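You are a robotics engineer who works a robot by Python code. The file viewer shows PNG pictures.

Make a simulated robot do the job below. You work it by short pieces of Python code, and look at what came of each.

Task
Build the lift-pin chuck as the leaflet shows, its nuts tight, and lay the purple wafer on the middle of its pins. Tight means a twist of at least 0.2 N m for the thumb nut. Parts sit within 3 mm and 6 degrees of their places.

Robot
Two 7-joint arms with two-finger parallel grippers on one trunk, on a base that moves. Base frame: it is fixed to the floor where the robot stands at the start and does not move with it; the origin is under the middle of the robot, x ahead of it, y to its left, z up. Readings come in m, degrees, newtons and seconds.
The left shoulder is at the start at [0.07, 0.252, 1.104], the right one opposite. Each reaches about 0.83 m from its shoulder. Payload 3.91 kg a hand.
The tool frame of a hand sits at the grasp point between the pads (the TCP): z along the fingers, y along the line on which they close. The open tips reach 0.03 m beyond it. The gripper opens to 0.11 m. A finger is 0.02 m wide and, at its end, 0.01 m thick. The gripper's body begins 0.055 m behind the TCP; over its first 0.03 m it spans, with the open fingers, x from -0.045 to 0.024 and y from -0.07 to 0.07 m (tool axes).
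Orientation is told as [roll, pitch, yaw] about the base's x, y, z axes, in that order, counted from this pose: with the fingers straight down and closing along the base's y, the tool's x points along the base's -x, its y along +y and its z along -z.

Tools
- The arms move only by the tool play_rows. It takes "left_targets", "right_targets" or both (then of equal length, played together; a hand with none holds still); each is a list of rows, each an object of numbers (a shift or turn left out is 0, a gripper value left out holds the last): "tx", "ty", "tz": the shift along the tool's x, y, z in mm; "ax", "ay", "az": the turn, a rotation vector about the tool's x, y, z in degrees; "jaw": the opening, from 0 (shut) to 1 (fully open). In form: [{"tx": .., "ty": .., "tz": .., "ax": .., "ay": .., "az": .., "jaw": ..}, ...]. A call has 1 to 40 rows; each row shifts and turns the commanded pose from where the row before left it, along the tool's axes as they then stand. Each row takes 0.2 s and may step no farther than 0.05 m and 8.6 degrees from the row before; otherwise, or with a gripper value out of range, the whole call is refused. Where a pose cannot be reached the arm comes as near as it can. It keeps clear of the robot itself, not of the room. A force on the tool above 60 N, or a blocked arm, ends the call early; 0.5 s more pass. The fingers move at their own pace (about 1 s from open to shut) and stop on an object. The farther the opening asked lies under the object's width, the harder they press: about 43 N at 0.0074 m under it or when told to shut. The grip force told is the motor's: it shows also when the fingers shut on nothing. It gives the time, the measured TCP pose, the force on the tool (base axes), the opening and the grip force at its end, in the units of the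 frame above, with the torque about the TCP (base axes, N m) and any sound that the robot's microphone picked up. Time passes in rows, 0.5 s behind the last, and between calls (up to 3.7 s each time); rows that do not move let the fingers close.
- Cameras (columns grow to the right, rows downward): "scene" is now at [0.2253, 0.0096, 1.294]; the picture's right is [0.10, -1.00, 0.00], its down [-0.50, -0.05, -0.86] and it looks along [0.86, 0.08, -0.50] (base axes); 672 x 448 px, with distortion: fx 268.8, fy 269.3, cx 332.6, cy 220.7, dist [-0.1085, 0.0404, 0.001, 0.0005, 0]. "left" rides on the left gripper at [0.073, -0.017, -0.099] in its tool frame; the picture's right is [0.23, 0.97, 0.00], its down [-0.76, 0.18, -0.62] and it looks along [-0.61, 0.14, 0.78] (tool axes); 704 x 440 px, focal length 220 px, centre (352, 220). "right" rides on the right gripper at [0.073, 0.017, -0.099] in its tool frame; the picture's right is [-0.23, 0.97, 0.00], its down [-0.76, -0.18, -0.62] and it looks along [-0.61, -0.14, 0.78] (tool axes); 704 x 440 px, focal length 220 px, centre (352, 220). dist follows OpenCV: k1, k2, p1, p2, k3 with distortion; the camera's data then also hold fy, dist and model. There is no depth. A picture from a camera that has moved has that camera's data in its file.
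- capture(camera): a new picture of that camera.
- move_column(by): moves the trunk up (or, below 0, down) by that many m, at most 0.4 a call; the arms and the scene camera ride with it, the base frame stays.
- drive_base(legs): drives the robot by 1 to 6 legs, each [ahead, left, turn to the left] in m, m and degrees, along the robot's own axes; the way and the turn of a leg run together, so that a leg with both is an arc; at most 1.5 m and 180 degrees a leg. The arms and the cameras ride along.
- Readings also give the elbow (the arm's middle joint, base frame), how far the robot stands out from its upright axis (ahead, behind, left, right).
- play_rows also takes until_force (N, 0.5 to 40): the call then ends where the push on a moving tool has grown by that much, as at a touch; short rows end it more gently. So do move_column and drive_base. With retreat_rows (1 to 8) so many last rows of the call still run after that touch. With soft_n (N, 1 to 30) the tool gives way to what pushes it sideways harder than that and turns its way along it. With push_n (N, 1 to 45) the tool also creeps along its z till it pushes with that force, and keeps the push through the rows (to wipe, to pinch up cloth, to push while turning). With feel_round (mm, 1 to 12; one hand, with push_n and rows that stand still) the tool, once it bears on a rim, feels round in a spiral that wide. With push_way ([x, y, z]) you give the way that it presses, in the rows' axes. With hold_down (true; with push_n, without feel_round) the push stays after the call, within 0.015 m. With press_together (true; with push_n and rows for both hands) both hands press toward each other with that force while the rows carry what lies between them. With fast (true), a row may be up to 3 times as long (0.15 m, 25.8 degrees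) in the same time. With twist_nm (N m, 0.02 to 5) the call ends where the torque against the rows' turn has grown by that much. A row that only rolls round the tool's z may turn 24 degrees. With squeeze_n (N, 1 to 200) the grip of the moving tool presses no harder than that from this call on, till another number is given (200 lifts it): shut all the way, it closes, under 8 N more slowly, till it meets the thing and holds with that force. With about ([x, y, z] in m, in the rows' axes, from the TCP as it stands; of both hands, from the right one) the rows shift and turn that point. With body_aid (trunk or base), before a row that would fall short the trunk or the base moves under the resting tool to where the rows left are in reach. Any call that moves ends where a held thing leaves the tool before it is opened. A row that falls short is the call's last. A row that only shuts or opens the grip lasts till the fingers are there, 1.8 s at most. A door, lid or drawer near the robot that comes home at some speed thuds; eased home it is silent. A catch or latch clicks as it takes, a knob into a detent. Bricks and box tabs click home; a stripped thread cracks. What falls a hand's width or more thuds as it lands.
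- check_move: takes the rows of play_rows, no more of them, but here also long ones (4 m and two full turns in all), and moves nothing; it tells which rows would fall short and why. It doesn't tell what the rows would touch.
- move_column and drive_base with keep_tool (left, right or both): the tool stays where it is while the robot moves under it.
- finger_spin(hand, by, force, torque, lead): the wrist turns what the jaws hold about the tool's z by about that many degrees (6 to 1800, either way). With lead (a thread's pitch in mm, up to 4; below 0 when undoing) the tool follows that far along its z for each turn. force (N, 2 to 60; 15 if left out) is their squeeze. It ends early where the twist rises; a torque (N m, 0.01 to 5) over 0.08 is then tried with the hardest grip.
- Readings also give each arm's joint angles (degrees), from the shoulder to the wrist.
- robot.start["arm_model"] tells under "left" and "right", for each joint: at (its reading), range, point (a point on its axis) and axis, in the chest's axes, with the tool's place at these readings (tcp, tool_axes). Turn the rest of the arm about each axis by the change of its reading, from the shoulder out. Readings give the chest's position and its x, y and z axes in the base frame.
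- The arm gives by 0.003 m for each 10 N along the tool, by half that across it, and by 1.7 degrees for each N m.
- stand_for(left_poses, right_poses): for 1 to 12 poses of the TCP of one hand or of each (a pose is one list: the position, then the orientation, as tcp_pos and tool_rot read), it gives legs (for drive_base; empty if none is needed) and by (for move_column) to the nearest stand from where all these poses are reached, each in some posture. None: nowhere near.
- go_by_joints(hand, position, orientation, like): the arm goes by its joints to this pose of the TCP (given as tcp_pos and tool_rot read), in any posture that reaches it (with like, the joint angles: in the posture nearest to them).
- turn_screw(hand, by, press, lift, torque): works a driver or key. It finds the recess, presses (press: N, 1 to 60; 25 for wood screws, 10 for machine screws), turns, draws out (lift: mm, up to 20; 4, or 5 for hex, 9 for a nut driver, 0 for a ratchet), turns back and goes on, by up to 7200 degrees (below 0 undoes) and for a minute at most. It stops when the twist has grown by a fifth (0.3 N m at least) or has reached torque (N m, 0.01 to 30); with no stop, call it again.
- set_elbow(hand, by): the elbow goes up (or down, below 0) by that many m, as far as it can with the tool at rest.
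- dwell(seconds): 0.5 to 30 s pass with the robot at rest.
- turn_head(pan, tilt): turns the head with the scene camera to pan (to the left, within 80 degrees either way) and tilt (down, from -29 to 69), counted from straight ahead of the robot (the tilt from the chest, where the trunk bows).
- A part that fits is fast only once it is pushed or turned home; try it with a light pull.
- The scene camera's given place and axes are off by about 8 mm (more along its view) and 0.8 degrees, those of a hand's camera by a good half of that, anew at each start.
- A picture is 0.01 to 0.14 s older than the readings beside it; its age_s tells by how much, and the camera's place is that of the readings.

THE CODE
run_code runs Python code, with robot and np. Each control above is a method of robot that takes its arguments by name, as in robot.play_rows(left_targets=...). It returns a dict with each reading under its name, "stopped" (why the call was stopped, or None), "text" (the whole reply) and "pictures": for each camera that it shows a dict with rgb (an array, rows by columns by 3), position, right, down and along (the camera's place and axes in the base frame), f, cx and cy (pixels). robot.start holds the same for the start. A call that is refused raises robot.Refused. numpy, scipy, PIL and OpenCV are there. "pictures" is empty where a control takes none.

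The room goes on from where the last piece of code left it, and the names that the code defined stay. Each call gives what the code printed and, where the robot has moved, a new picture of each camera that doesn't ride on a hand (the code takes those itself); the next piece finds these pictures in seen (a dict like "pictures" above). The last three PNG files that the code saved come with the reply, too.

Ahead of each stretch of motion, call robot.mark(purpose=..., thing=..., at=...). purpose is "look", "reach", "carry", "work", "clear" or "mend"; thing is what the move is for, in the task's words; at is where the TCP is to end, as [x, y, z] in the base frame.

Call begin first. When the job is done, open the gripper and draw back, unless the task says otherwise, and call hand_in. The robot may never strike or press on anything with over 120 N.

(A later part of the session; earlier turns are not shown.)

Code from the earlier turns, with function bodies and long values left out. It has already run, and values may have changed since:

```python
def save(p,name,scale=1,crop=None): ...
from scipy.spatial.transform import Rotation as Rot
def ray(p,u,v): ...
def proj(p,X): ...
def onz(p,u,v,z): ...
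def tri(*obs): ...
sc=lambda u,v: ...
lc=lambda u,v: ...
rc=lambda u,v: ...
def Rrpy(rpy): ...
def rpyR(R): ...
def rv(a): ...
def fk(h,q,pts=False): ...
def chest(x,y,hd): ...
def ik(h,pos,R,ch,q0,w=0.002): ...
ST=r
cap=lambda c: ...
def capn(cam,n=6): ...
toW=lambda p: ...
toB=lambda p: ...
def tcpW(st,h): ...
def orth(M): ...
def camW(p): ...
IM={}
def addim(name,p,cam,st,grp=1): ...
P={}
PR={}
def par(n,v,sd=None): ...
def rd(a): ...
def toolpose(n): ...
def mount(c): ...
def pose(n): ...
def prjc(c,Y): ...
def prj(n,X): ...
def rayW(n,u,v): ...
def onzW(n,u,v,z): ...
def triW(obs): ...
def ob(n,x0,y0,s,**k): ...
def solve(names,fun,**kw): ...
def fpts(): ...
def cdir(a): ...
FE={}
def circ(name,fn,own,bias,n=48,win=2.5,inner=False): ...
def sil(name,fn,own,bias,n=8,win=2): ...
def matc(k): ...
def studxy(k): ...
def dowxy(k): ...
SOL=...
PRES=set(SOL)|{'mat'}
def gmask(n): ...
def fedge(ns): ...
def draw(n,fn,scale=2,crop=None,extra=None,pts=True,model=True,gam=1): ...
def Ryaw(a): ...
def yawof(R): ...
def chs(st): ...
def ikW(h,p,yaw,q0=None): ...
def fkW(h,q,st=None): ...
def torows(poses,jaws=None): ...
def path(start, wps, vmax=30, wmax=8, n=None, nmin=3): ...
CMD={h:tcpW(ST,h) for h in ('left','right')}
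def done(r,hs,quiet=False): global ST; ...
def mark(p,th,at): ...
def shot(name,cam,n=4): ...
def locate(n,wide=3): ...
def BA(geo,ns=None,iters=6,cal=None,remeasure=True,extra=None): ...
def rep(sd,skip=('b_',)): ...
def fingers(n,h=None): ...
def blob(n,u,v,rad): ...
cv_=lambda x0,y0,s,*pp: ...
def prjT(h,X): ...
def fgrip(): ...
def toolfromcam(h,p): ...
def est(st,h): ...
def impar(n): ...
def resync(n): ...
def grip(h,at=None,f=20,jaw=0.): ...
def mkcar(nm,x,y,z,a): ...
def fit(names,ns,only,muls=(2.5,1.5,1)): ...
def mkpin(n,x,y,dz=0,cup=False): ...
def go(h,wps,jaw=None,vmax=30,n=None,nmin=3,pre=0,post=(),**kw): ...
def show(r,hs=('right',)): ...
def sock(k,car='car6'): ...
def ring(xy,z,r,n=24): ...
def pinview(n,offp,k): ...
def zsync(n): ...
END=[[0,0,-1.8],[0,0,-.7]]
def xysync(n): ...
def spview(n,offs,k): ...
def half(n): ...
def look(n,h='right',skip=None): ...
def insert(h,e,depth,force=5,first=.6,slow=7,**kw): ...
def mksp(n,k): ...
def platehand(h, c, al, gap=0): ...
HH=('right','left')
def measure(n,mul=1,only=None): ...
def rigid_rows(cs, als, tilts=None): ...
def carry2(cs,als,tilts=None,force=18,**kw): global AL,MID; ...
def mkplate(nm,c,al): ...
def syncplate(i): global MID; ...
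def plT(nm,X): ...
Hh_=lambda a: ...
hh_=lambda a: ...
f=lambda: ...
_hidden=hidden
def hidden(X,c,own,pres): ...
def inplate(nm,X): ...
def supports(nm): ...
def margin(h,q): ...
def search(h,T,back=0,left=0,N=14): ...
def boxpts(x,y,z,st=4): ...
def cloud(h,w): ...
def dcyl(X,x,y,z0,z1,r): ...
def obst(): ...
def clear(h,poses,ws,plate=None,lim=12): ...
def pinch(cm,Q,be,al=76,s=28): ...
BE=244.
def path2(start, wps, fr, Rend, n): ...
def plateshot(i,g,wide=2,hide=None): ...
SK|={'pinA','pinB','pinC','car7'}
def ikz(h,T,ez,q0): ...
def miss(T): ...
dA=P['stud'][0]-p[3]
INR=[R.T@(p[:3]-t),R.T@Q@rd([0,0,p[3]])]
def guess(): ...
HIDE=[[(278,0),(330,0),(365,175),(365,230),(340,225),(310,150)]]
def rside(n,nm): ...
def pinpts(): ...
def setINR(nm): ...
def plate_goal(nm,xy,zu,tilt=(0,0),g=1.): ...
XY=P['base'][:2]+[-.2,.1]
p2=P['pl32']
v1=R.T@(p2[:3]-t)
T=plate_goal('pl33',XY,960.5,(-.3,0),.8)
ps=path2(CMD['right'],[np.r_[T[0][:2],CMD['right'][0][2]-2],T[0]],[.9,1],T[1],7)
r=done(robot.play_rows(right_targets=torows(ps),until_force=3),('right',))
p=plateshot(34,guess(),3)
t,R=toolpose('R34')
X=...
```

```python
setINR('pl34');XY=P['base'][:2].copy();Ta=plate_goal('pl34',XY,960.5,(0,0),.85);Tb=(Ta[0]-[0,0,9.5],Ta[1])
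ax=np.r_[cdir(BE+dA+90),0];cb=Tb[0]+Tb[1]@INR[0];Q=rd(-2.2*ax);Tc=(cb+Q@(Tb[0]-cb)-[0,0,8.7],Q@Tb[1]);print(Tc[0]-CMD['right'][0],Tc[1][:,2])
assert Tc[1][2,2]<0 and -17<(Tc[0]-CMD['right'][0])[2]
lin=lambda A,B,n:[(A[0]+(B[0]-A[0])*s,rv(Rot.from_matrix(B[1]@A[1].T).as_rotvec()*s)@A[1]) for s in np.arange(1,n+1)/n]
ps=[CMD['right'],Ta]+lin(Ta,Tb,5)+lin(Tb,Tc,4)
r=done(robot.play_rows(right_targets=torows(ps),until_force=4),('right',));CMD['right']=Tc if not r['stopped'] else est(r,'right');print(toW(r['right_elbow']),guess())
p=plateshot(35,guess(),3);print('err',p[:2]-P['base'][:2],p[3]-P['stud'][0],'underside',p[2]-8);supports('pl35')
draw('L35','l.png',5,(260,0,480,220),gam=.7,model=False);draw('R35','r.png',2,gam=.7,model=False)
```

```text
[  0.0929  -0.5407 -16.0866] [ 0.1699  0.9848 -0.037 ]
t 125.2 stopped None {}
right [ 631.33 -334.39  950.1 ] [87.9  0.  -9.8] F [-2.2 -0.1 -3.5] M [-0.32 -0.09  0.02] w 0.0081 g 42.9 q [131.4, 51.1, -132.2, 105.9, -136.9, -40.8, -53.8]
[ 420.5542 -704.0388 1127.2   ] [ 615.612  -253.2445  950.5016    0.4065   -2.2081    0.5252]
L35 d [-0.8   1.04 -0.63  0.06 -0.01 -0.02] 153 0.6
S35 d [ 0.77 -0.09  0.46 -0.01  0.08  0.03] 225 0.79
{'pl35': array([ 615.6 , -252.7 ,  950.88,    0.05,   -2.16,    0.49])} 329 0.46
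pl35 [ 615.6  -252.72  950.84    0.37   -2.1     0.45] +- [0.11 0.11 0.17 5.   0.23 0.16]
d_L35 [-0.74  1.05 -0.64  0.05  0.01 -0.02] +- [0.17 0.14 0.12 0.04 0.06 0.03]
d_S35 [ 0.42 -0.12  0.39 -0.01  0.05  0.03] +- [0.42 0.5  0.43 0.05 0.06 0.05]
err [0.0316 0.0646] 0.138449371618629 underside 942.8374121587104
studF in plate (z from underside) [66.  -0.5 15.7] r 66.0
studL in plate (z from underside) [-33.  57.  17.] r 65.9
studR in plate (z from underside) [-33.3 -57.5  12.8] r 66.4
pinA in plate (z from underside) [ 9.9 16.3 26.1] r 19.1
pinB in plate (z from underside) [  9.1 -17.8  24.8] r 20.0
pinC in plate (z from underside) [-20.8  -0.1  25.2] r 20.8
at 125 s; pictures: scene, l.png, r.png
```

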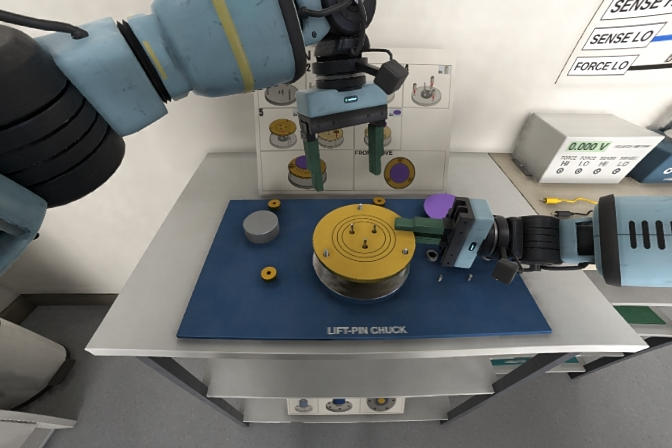

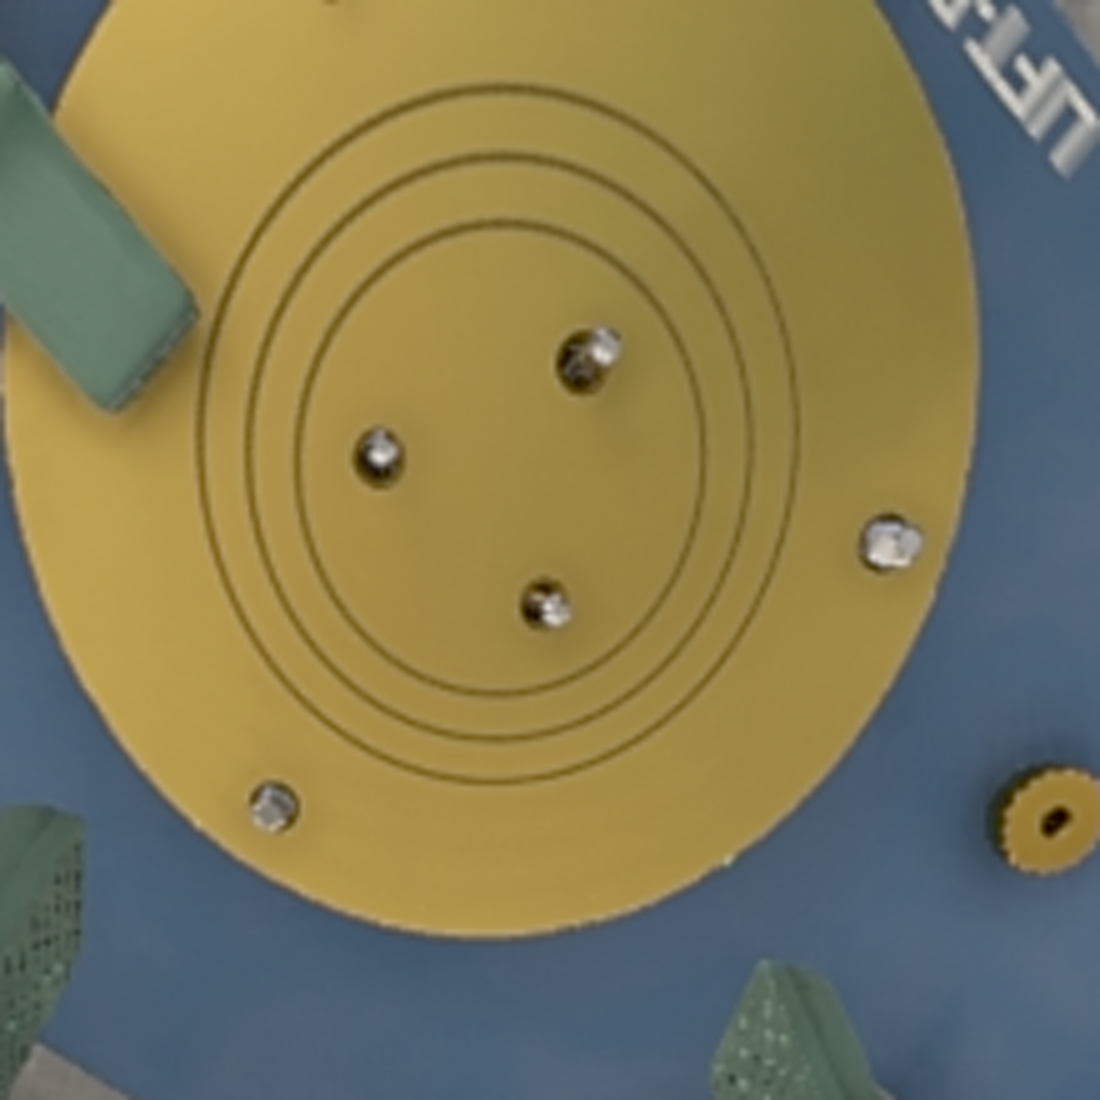

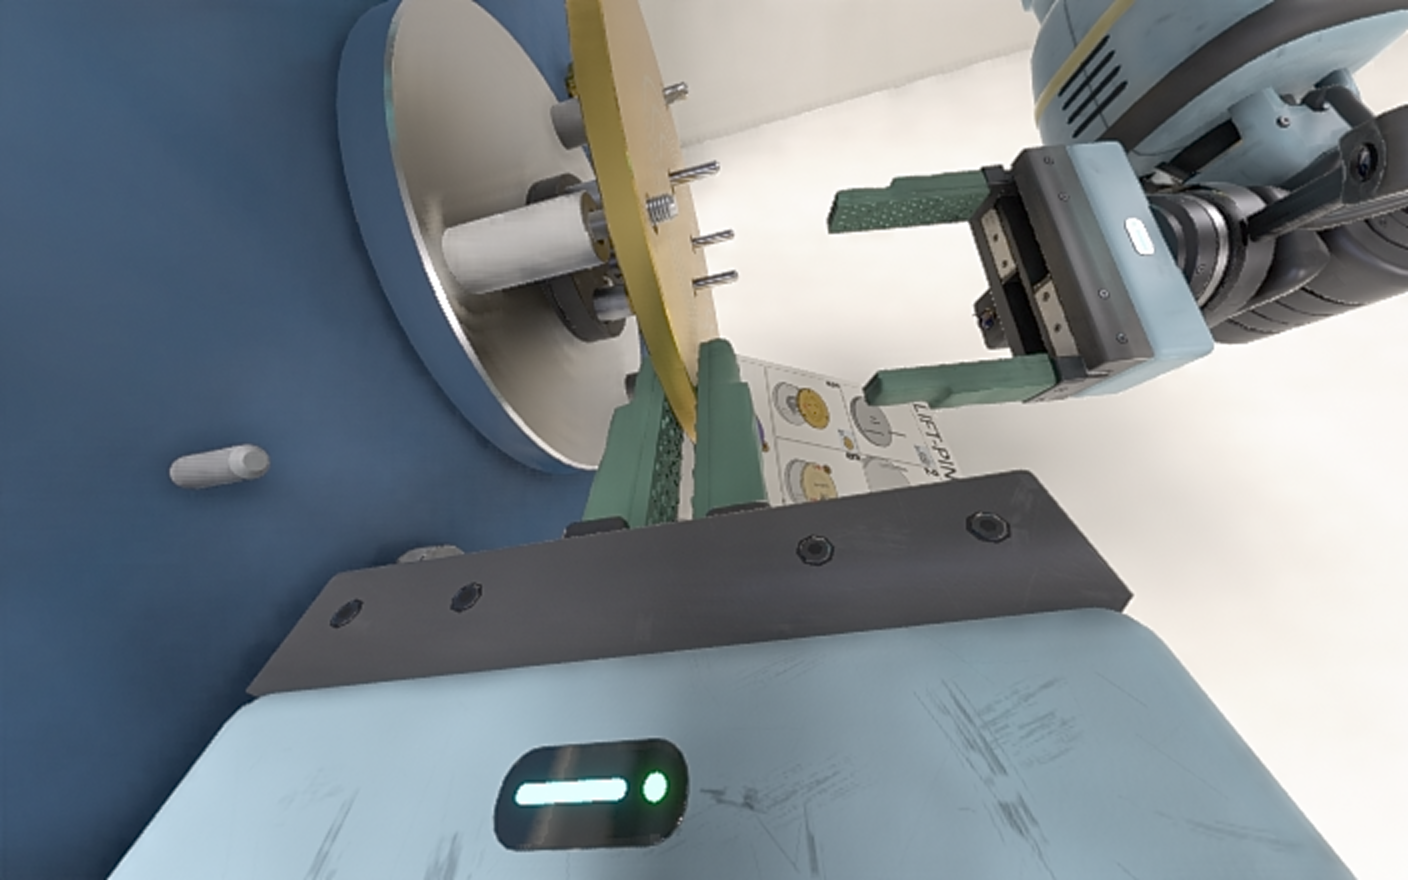

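```python
mark('clear','gold top plate',CMD['right'][0]-45*CMD['right'][1][:,2])
r=done(robot.play_rows(right_targets=[{'jaw':w/110} for w in (13,19,25,32)]),('right',))
p=plateshot(36,np.r_[P['base'][:2],945.8,P['stud'][0],0,0],2);supports('pl36');draw('R36','r.png',2,gam=.7,model=False);draw('L36','l.png',2,gam=.7)
n3=triW([('L32',769/2,528/2),('S32',274,203),('R33',200+812/7,50+815/7)]);print(n3,onzW('L32',769/2,528/2,900.6))
par('nut3',onzW('L32',769/2,528/2,900.6)[:2],5);n='nut3'
circ(n,lambda n=n:(*P[n],P['nut'][0],P['nut'][1]),n,'gold',32,2);SOL[n]=lambda n=n:[(*P[n],P['mat'][2],P['nut'][0],P['nut'][1])]
PRES|={'nut3','pl36'}
for n in ('L36','S36'): IM[n]['pres'].add('nut3')
fit(['nut3'],['L36','S36'],{'nut3'})
```

```text
t 127.0 stopped None {'left_mean force': [0.02, -0.02, -0.1], 'right_mean force': [-0.33, -0.02, -1.18]}
right [ 631.36 -334.3   948.9 ] [87.6 -0.2 -9.6] F [-0.2 -0.7 -0.5] M [ 0.02 -0.01  0.01] w 0.0326 g 0.0 q [131.7, 51.1, -132.3, 105.9, -137.2, -40.7, -53.6]
L36 d [-0.39  1.19 -0.72  0.04  0.03  0.03] 161 0.74
S36 d [ 0.83 -0.04  0.26 -0.02  0.08  0.04] 224 0.76
{'pl36': array([ 615.5 , -253.07,  947.06,   -2.55,   -0.23,    0.02])} 328 0.48
pl36 [ 615.5  -253.09  946.95    0.8    -0.2    -0.01] +- [0.11 0.11 0.24 2.81 0.24 0.19]
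d_L36 [-0.37  1.19 -0.71  0.04  0.03  0.03] +- [0.18 0.14 0.12 0.04 0.06 0.03]
d_S36 [ 0.46 -0.08  0.06 -0.01  0.03  0.02] +- [0.45 0.5  0.44 0.05 0.06 0.05]
studF in plate (z from underside) [66.2 -0.4 19. ] r 66.2
studL in plate (z from underside) [-32.4  57.8  19.3] r 66.3
studR in plate (z from underside) [-33.6 -56.7  18.9] r 65.9
pinA in plate (z from underside) [10.3 17.2 29.3] r 20.0
pinB in plate (z from underside) [  9.3 -16.9  29.2] r 19.3
pinC in plate (z from underside) [-20.5   0.9  29.3] r 20.5
[756.0659 -86.6141 900.3373] [754.2728 -86.5385 900.6   ]
{'nut3': array([754.18, -86.42])} 54 0.36
at 127 s; pictures: scene, r.png, l.png
```

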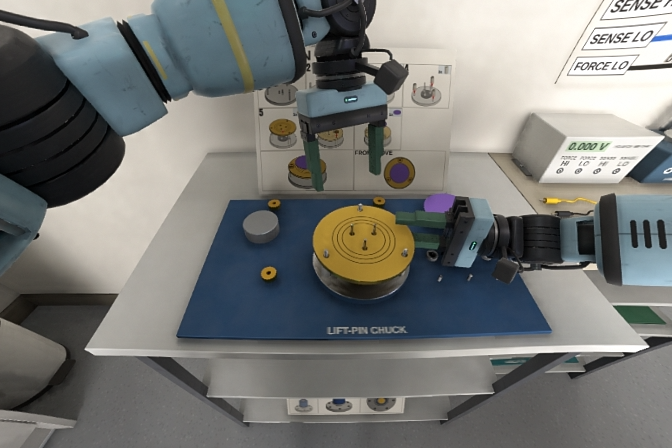

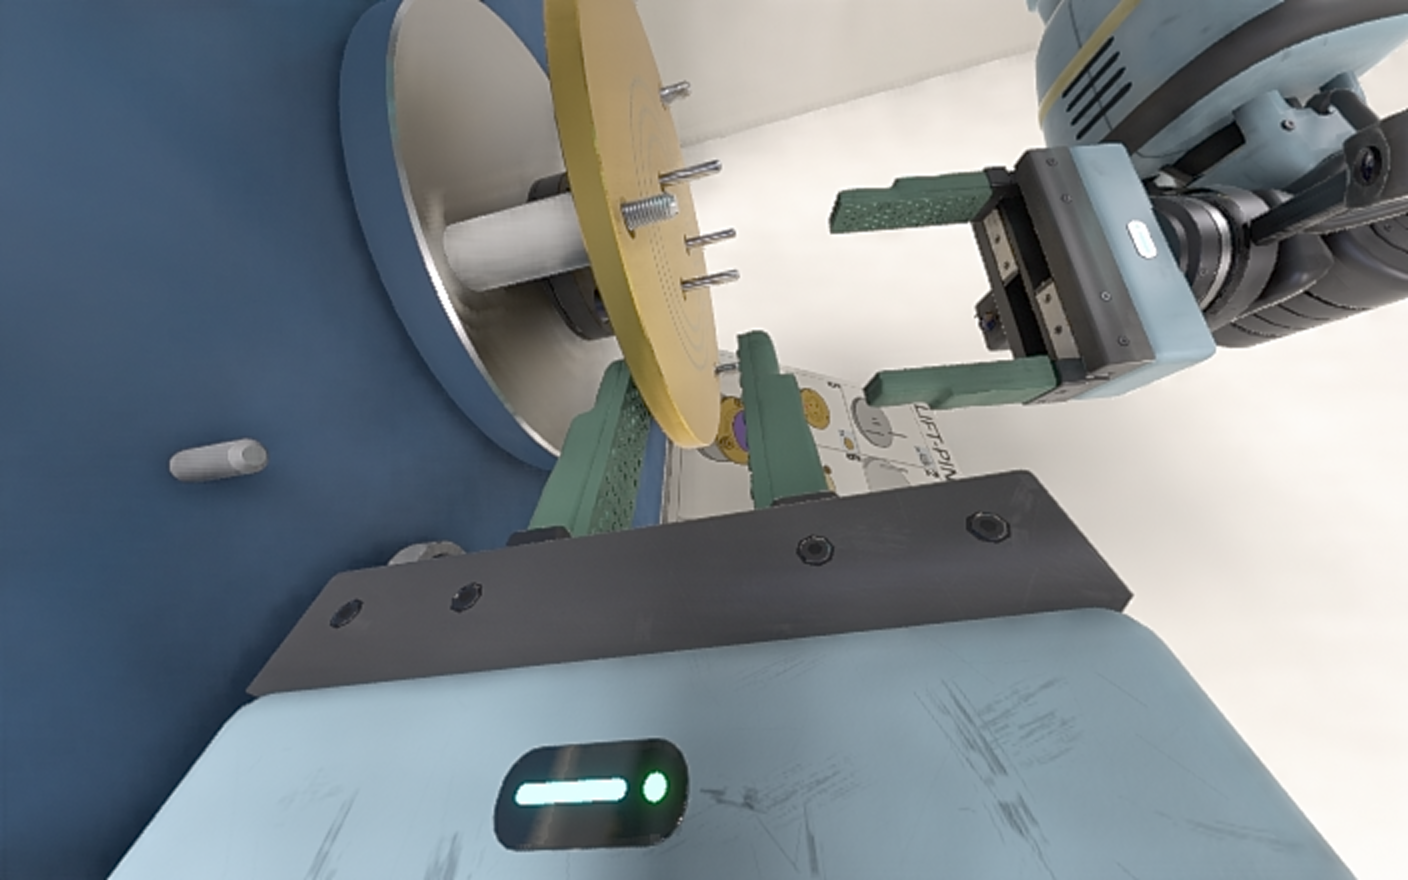

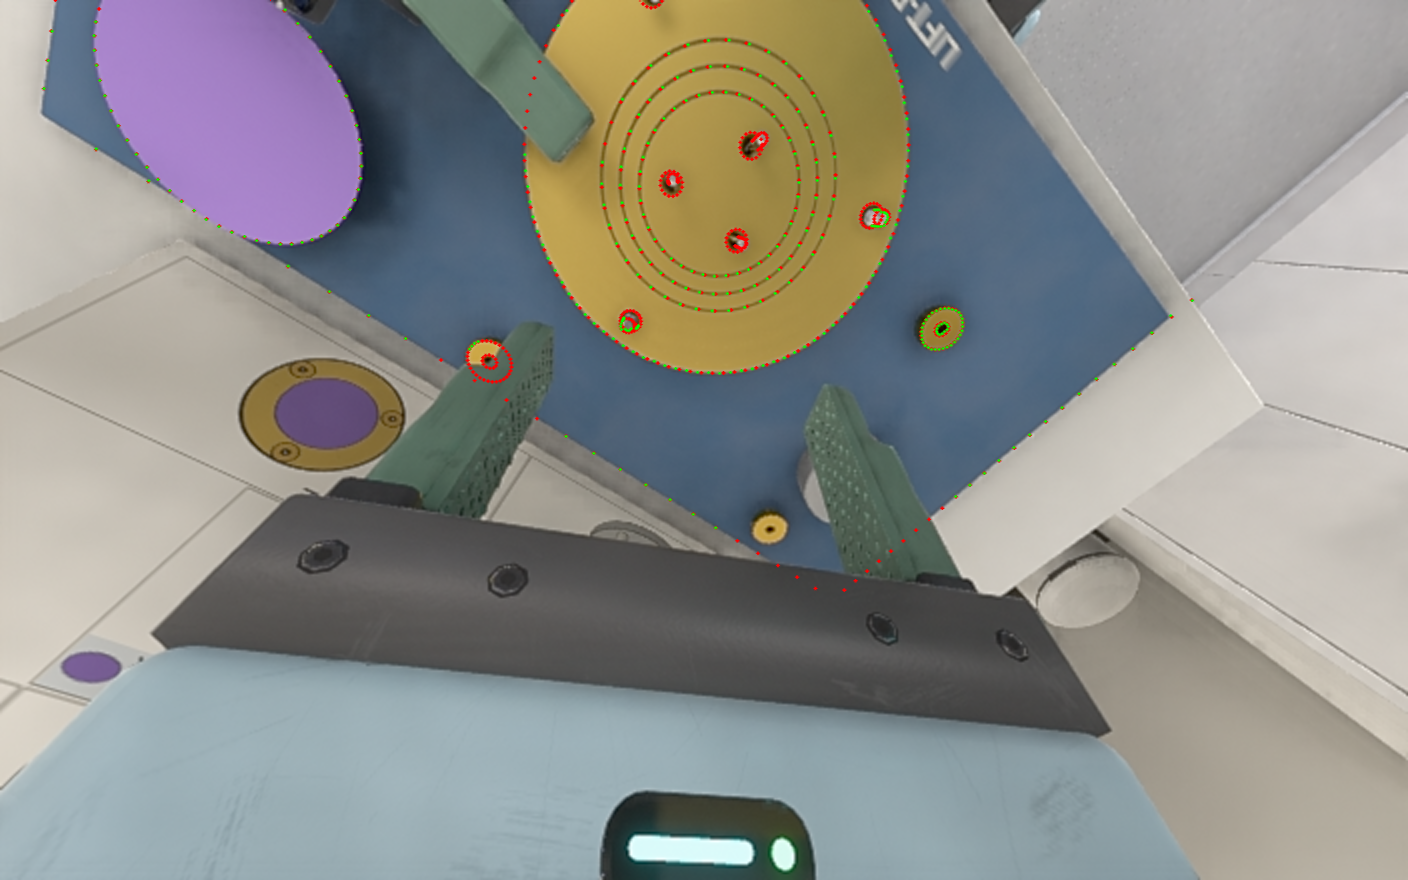

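```python
P['pl36'][3]=P['stud'][0]
for k in list(FE):
    if k.startswith('pl36H') or k.startswith('pl36h'): del FE[k]
def hidden(X,c,own,pres):
    if own[:2]=='pl' and own!='plate': return _hidden(X,c,own,{o for o in pres if o[:3] in ('nut','nt_','waf')})
    return _hidden(X,c,own,pres)
CMD['right']=est(ST,'right');t,R=CMD['right'];zb=-R[:,2];zb[2]=0
psR=path2(CMD['right'],[t+zb*36+[3,0,2],t+zb*50+[5,0,30],t+zb*70+[5,0,110]],[.3,.5,1],R,13)
clear('right',psR,[33]*14,'pl36',8)
CMD['left']=toolpose('L36');q=P['nut1'];ZN=P['mat'][2]+32.6
psL=path(CMD['left'],[([600,-122,1005],35),([*q,955],40),([*q,ZN+2.5],40)],n=11)+[(np.r_[q,ZN+.7],Ryaw(40)),(np.r_[q,ZN],Ryaw(40))]
clear('left',psL,[86,86,70,55]+[40]*10,'pl36',15);JL=[None]*14;JL[1]=38
mark('reach','thumb nut',[*q,ZN])
r=done(robot.play_rows(right_targets=torows(psR),left_targets=torows(psL,JL)),HH);CMD['right']=psR[-1];CMD['left']=psL[-1]
t=look('L37','left');offn=np.r_[q,P['mat'][2]]-t;print(offn);draw('L37','l.png',2,gam=.7)
```

```text
max turn 0.0 max step 15.6
   ('fing', 'plate') [(0, 5.3), (1, 5.4), (2, 5.7), (3, 5.8)]
   ('body', 'cup1') [(0, 4.3)]
   ('body', 'cup2') [(0, 4.0), (1, 3.8), (2, 3.7), (3, 4.1), (4, 6.5)]
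   ('body', 'peg2') [(0, 0.3), (1, 0.4), (2, 1.3)]
   ('body', 'cup3') [(3, 6.0)]
   ('body', 'peg3') [(4, 4.3)]
   ('fing', 'mat') [(10, 12.3), (11, 5.1), (12, 3.3), (13, 2.6)]
t 129.9 stopped None {}
right [ 624.59 -404.26 1059.5 ] [87.6 -0.1 -9.7] F [-0.1 -0.4  1.2] M [ 0.   -0.02  0.01] w 0.0326 g 0.1 q [150.1, 63.8, -135.0, 109.1, -154.6, -44.2, -26.9]
left [ 582.33 -102.09  918.1 ] [-0.2 -0.4 39.9] F [1.7 0.5 1.1] M [-0.    0.02 -0.01] w 0.0378 g 0.2 q [126.5, 31.3, -97.5, 110.5, -86.0, 84.3, -61.6]
L37 d [ 0.42 -0.85  0.   -0.08 -0.01  0.04] 104 0.89
[  0.8451  -1.472  -31.4476]
at 130 s; pictures: scene, l.png
```

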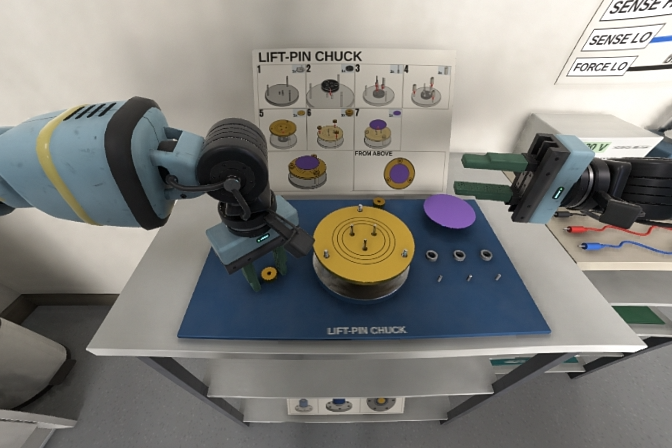

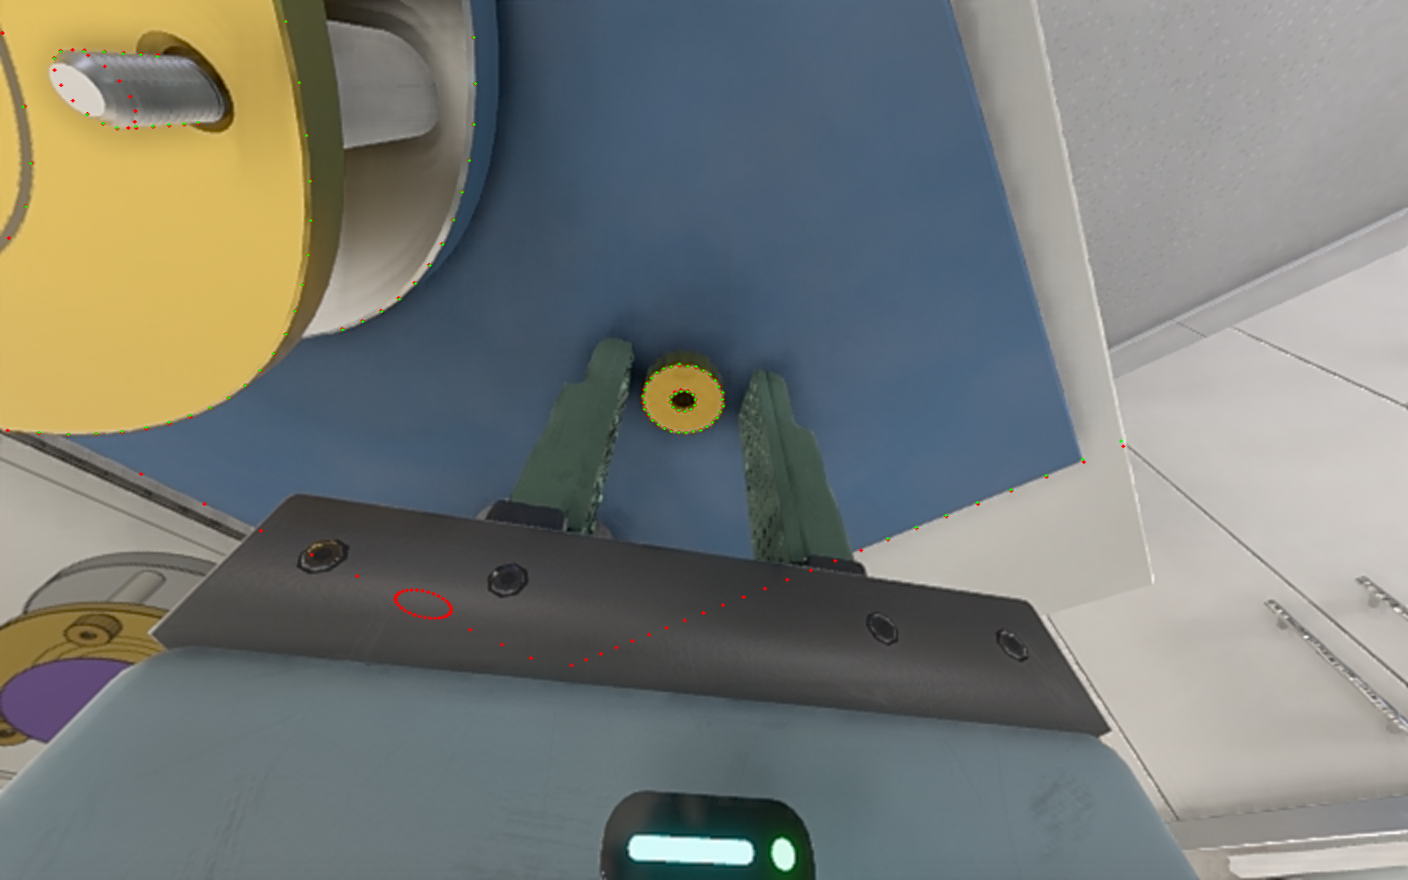

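```python
def mknut(n,c):
    par(n,c,[4,4,3]);circ(n,lambda:(*P[n],P['nut'][1]),n,'gold',48,2);circ(n+'h',lambda:(*P[n],P['nut'][2]),n,'goldh',16,1.3,True)
    SOL[n]=lambda:[(*P[n][:2],P[n][2]-14,P[n][2],12.3)]
def nutshot(n,h,dz):
    shot(n,h);t=IM[n]['ref'][0];nm='nt_'+n;mknut(nm,t+[0,0,dz]);IM[n]['pres'].add(nm);IM[n]['skip']=set(SK)|{nm};locate(n);t=toolpose(n)[0];mknut(nm,t+[0,0,dz]);PR[nm]=(P[nm].copy(),np.array([3,3,.3]))
    IM[n]['skip']=set(SK)|{nm+'h'};fit([nm],[n],{nm},(2,1));print('tcp',t.round(2),'nut top - tcp',(P[nm]-t).round(2));return P[nm]
def gripnut(h,n,q,yaw):
    t,R=toolpose(n);T=(np.r_[q,ZN],Ryaw(yaw));CMD[h]=(t,orth(R*.7+CMD[h][1]*.3));rows=[]
    if np.linalg.norm(t[:2]-q)>.7 or abs(t[2]-ZN)>1: rows=torows([CMD[h],T]);CMD[h]=T
    r=done(robot.play_rows(**{h+'_targets':rows+[{'jaw':0.}]},squeeze_n=20),(h,));assert .021<r[h+'_gripper_width']<.027
    return P['nut'][0]-(t[2]+est(r,h)[0][2]-IM[n]['ref'][0][2])
ZN=P['mat'][2]+34
dzn=gripnut('left','L37',q,40);PRES.discard('nut1');p=CMD['left'][0].copy();s=studxy(1);zh=958+14-dzn+3.5;print(dzn)
mark('carry','thumb nut',[*s,zh-4])
go('left',[(p+[0,0,25],45),([584,-125,990],70),([*(s+[0,16]),1012],100),([*s,zh+2.5],110)],vmax=22,post=END)
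c=nutshot('L38','left',dzn);print('err',c[:2]-s,c[2]-14-958);draw('L38','l.png',2,gam=.7)
```

```text
t 131.3 stopped None {}
left [ 583.46 -104.29  920.7 ] [ 0.2  0.2 40.2] F [-0.1  0.2  0. ] M [-0.   -0.01  0.02] w 0.0238 g 17.1 q [126.6, 30.6, -97.1, 109.6, -85.1, 84.8, -61.4]
-20.369859464098
t 134.4 stopped None {}
left [ 584.63 -196.53  994.6 ] [  0.1   0.2 110.2] F [-0.5 -0.4  0.1] M [ 0.   -0.02 -0.01] w 0.0238 g 16.1 q [137.4, 15.4, -96.7, 98.2, -73.1, 85.6, 11.3]
  rows 14 est [ 584.08 -195.54  995.13] off aim [ 1.81  0.12 -0.74]
L38 d [-0.36 -0.58  0.94 -0.05  0.03 -0.04] 173 0.75
{'nt_L38': array([ 582.97, -195.05,  975.34])} 23 0.8
tcp [ 583.72 -196.12  996.07] nut top - tcp [ -0.75   1.07 -20.73]
err [0.6994 0.6151] 3.3402893664999738
at 134 s; pictures: scene, l.png
```

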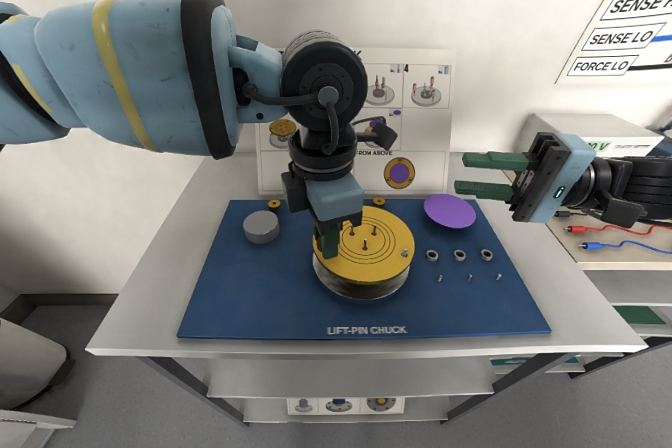

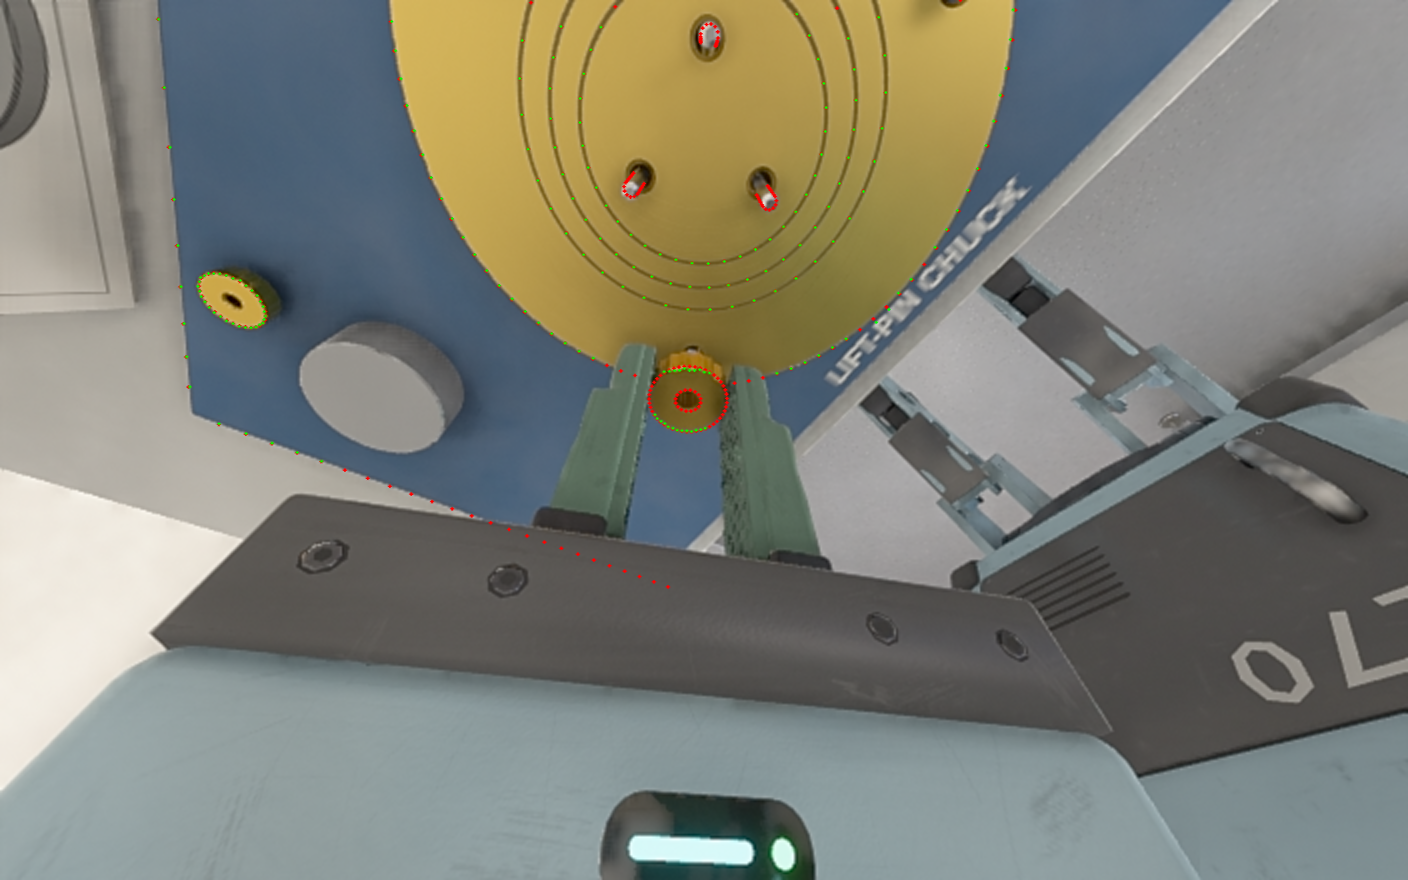

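```python
def startnut(h,n,c,s,turn=120):
    t,R=toolpose(n);ab=R.T@(c-t)/1000;ab[2]=0
    xysync(n);insert(h,(c[:2]-s)*.9,c[2]-14-958+5,force=4)
    mark('work','thumb nut',[*s,CMD[h][0][2]-11])
    k=int(np.ceil(turn/16));r=done(robot.play_rows(**{h+'_targets':[{}]+[{'az':turn/k}]*k},push_n=5,about=[float(x) for x in ab],twist_nm=.2),(h,));CMD[h]=est(r,h);return r
r=startnut('left','L38',c,s)
c=nutshot('L39','left',dzn);print('err',c[:2]-s,c[2]-14-958);draw('L39','l.png',5,(240,110,460,260),gam=.7,model=False)
shot('R39','right');draw('R39','r.png',2,gam=.7,model=False)
```

```text
t 136.0 stopped None {}
left [ 582.72 -197.02  987.  ] [  0.2   0.  110.1] F [-0.2  0.2  0.1] M [-0.01 -0.02  0.  ] w 0.0236 g 20.6 q [136.7, 15.1, -97.2, 98.4, -73.9, 85.2, 11.6]
est [ 582.99 -196.18  987.13] went -8.94
t 138.3 stopped None {}
left [ 580.65 -195.91  984.1 ] [ 0.1 -0.1 -9.7] F [-0.4  0.9  4.6] M [0.03 0.02 0.04] w 0.0234 g 19.9 q [128.2, 15.6, -87.7, 99.2, -81.2, 93.4, -105.6]
L39 d [-0.31 -0.25  0.49  0.11 -0.09  0.49] 192 0.9
{'nt_L39': array([ 582.56, -195.87,  963.97])} 21 0.91
tcp [ 580.37 -195.51  984.59] nut top - tcp [  2.19  -0.36 -20.62]
err [ 0.289  -0.2061] -8.0322273346884
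at 138 s; pictures: scene, l.png, r.png
```

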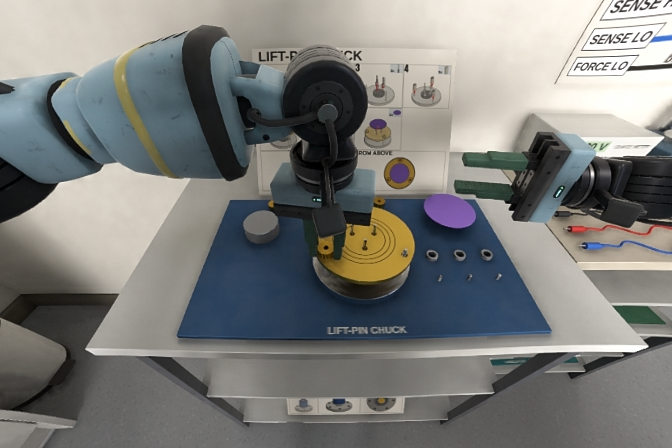

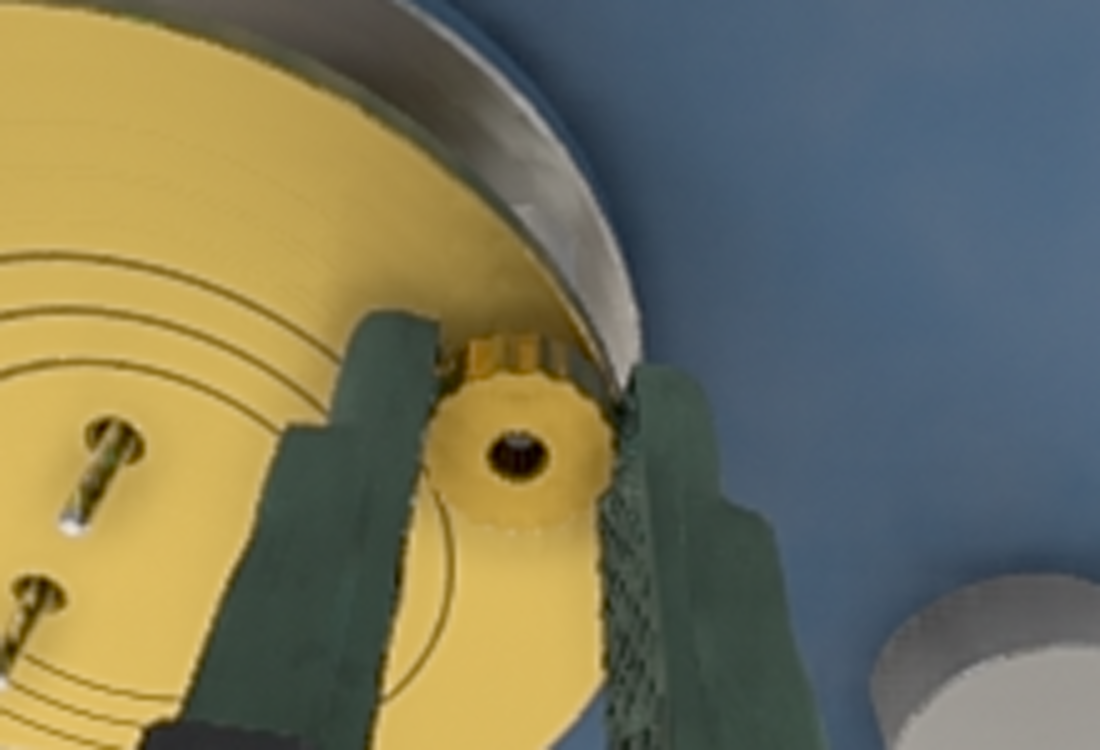

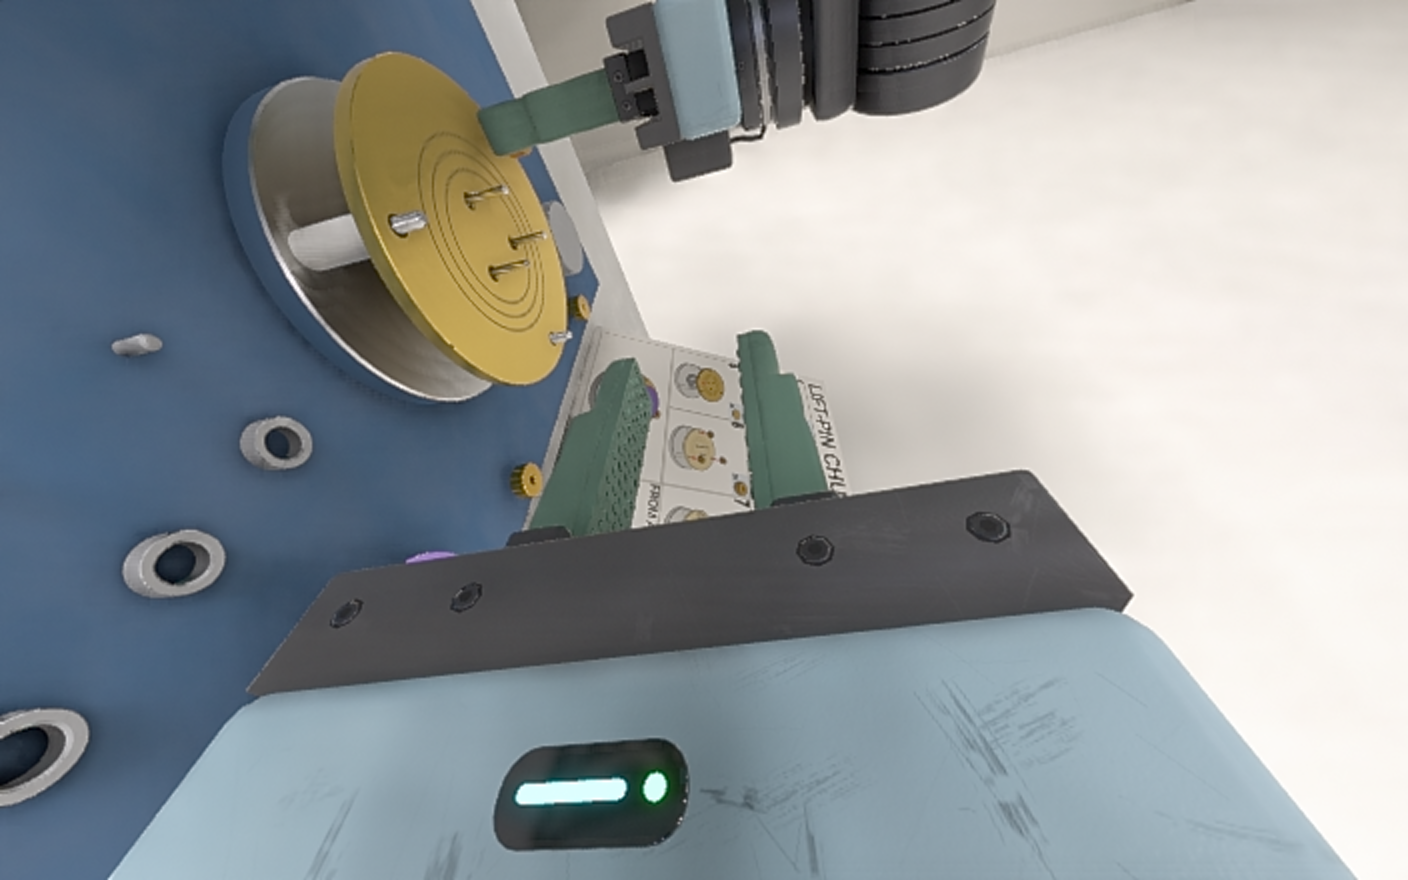

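```python
def regrip(h,n,c,back=96):
    t,R=toolpose(n);R=CMD[h][1];d=np.r_[(c-t)[:2],1.2];k=int(back/24)
    ps=[(t,R),(t,R),(t+d,rd([0,0,6])@R)]+[(t+d,rd([0,0,6])@R@rd([0,0,-22.5*i])) for i in range(1,k+1)]
    rows=torows(ps,[None,32]+[None]*(k+1));rows[0]={'jaw':32/110};rows[2:]=[{'az':-22.5}]*k
    r=done(robot.play_rows(**{h+'_targets':rows}),(h,));CMD[h]=est(r,h);print(CMD[h][0]);return r
regrip('left','L39',c)
r=done(robot.finger_spin(hand='left',by=1800,force=15,torque=.3,lead=1.0),('left',));CMD['left']=est(r,'left');print(r['text'])
c=nutshot('L40','left',960.5-CMD['left'][0][2]);print('err',c[:2]-s,c[2]-14);draw('L40','l.png',2,gam=.7)
shot('R40','right');draw('R40','r.png',6,(140,10,320,200),gam=.7,model=False)
```

```text
t 140.5 stopped None {}
left [ 582.45 -198.3   983.5 ] [ 0.2  0.1 86.1] F [ 0.7  0.4 -0.6] M [ 0.01 -0.    0.02] w 0.0323 g 0.0 q [132.9, 15.5, -92.9, 98.7, -77.3, 88.6, -11.1]
[ 582.5718 -198.2142  983.7012]
t 207.5 stopped the twist at the wrist rose to the torque asked for {'left_mean force': [0.1, -0.14, -0.01], 'right_mean force': [0.18, 0.31, -0.3], 'fingers rolled': 1441.0, 'strokes': 11}
left [ 582.43 -196.21  980.  ] [ 0.6  0.3 84.4] F [ 0.3  0.3 -0.9] M [-0.05  0.04  0.  ] w 0.038 g 0.0 q [115.4, 13.7, -73.2, 98.8, -91.2, 106.1, -11.3]
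t: 207.5
left_tcp_pos: [0.614, -0.027, 0.98]
left_tool_rot: [0.6, 0.3, 100.5]
left_wrist_force: [0.2, 0.4, -0.9]
left_mean force: [0.1, -0.14, -0.01]
left_moment: [-0.06, 0.02, 0.0]
left_gripper_width: 0.038
left_grip_force: 0.0
left_joint angles: [115.4, 13.7, -73.2, 98.8, -91.2, 106.1, -11.3]
left_elbow: [0.4773, 0.2362, 1.0834]
right_tcp_pos: [0.7137, -0.2145, 1.0596]
right_tool_rot: [87.7, -0.3, 6.5]
right_wrist_force: [-0.3, 0.1, 0.1]
right_mean force: [0.18, 0.31, -0.3]
right_moment: [0.0, -0.01, 0.0]
right_gripper_width: 0.0326
right_grip_force: 0.1
right_joint angles: [150.6, 63.8, -134.9, 109.0, -154.6, -44.2, -26.6]
right_elbow: [0.5423, -0.6232, 1.1685]
trunk travel left (down, up): [-0.365, 0.149]
robot x, y, heading: [0.177, -0.1615, 16.3]
stands out: [0.536, 0.302, 0.366, 0.619]
chest position: [0.228, -0.1512, 1.1104]
chest axes: [[0.8345, 0.2409, -0.4956], [-0.2773, 0.9608, 0.0], [0.4761, 0.1374, 0.8686]]
head pan, tilt: [0.0, 45.0]
fingers rolled: 1441.0
strokes: 11
stopped: the twist at the wrist rose to the torque asked for
L40 d [ 0.23  0.25 -0.26  0.05 -0.06 -0.02] 166 0.74
{'nt_L40': array([ 582.17, -195.53,  959.99])} 46 1.12
tcp [ 582.34 -196.4   979.22] nut top - tcp [ -0.17   0.86 -19.23]
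err [-0.0981  0.1313] 945.9930072613695
at 208 s; pictures: scene, l.png, r.png
```

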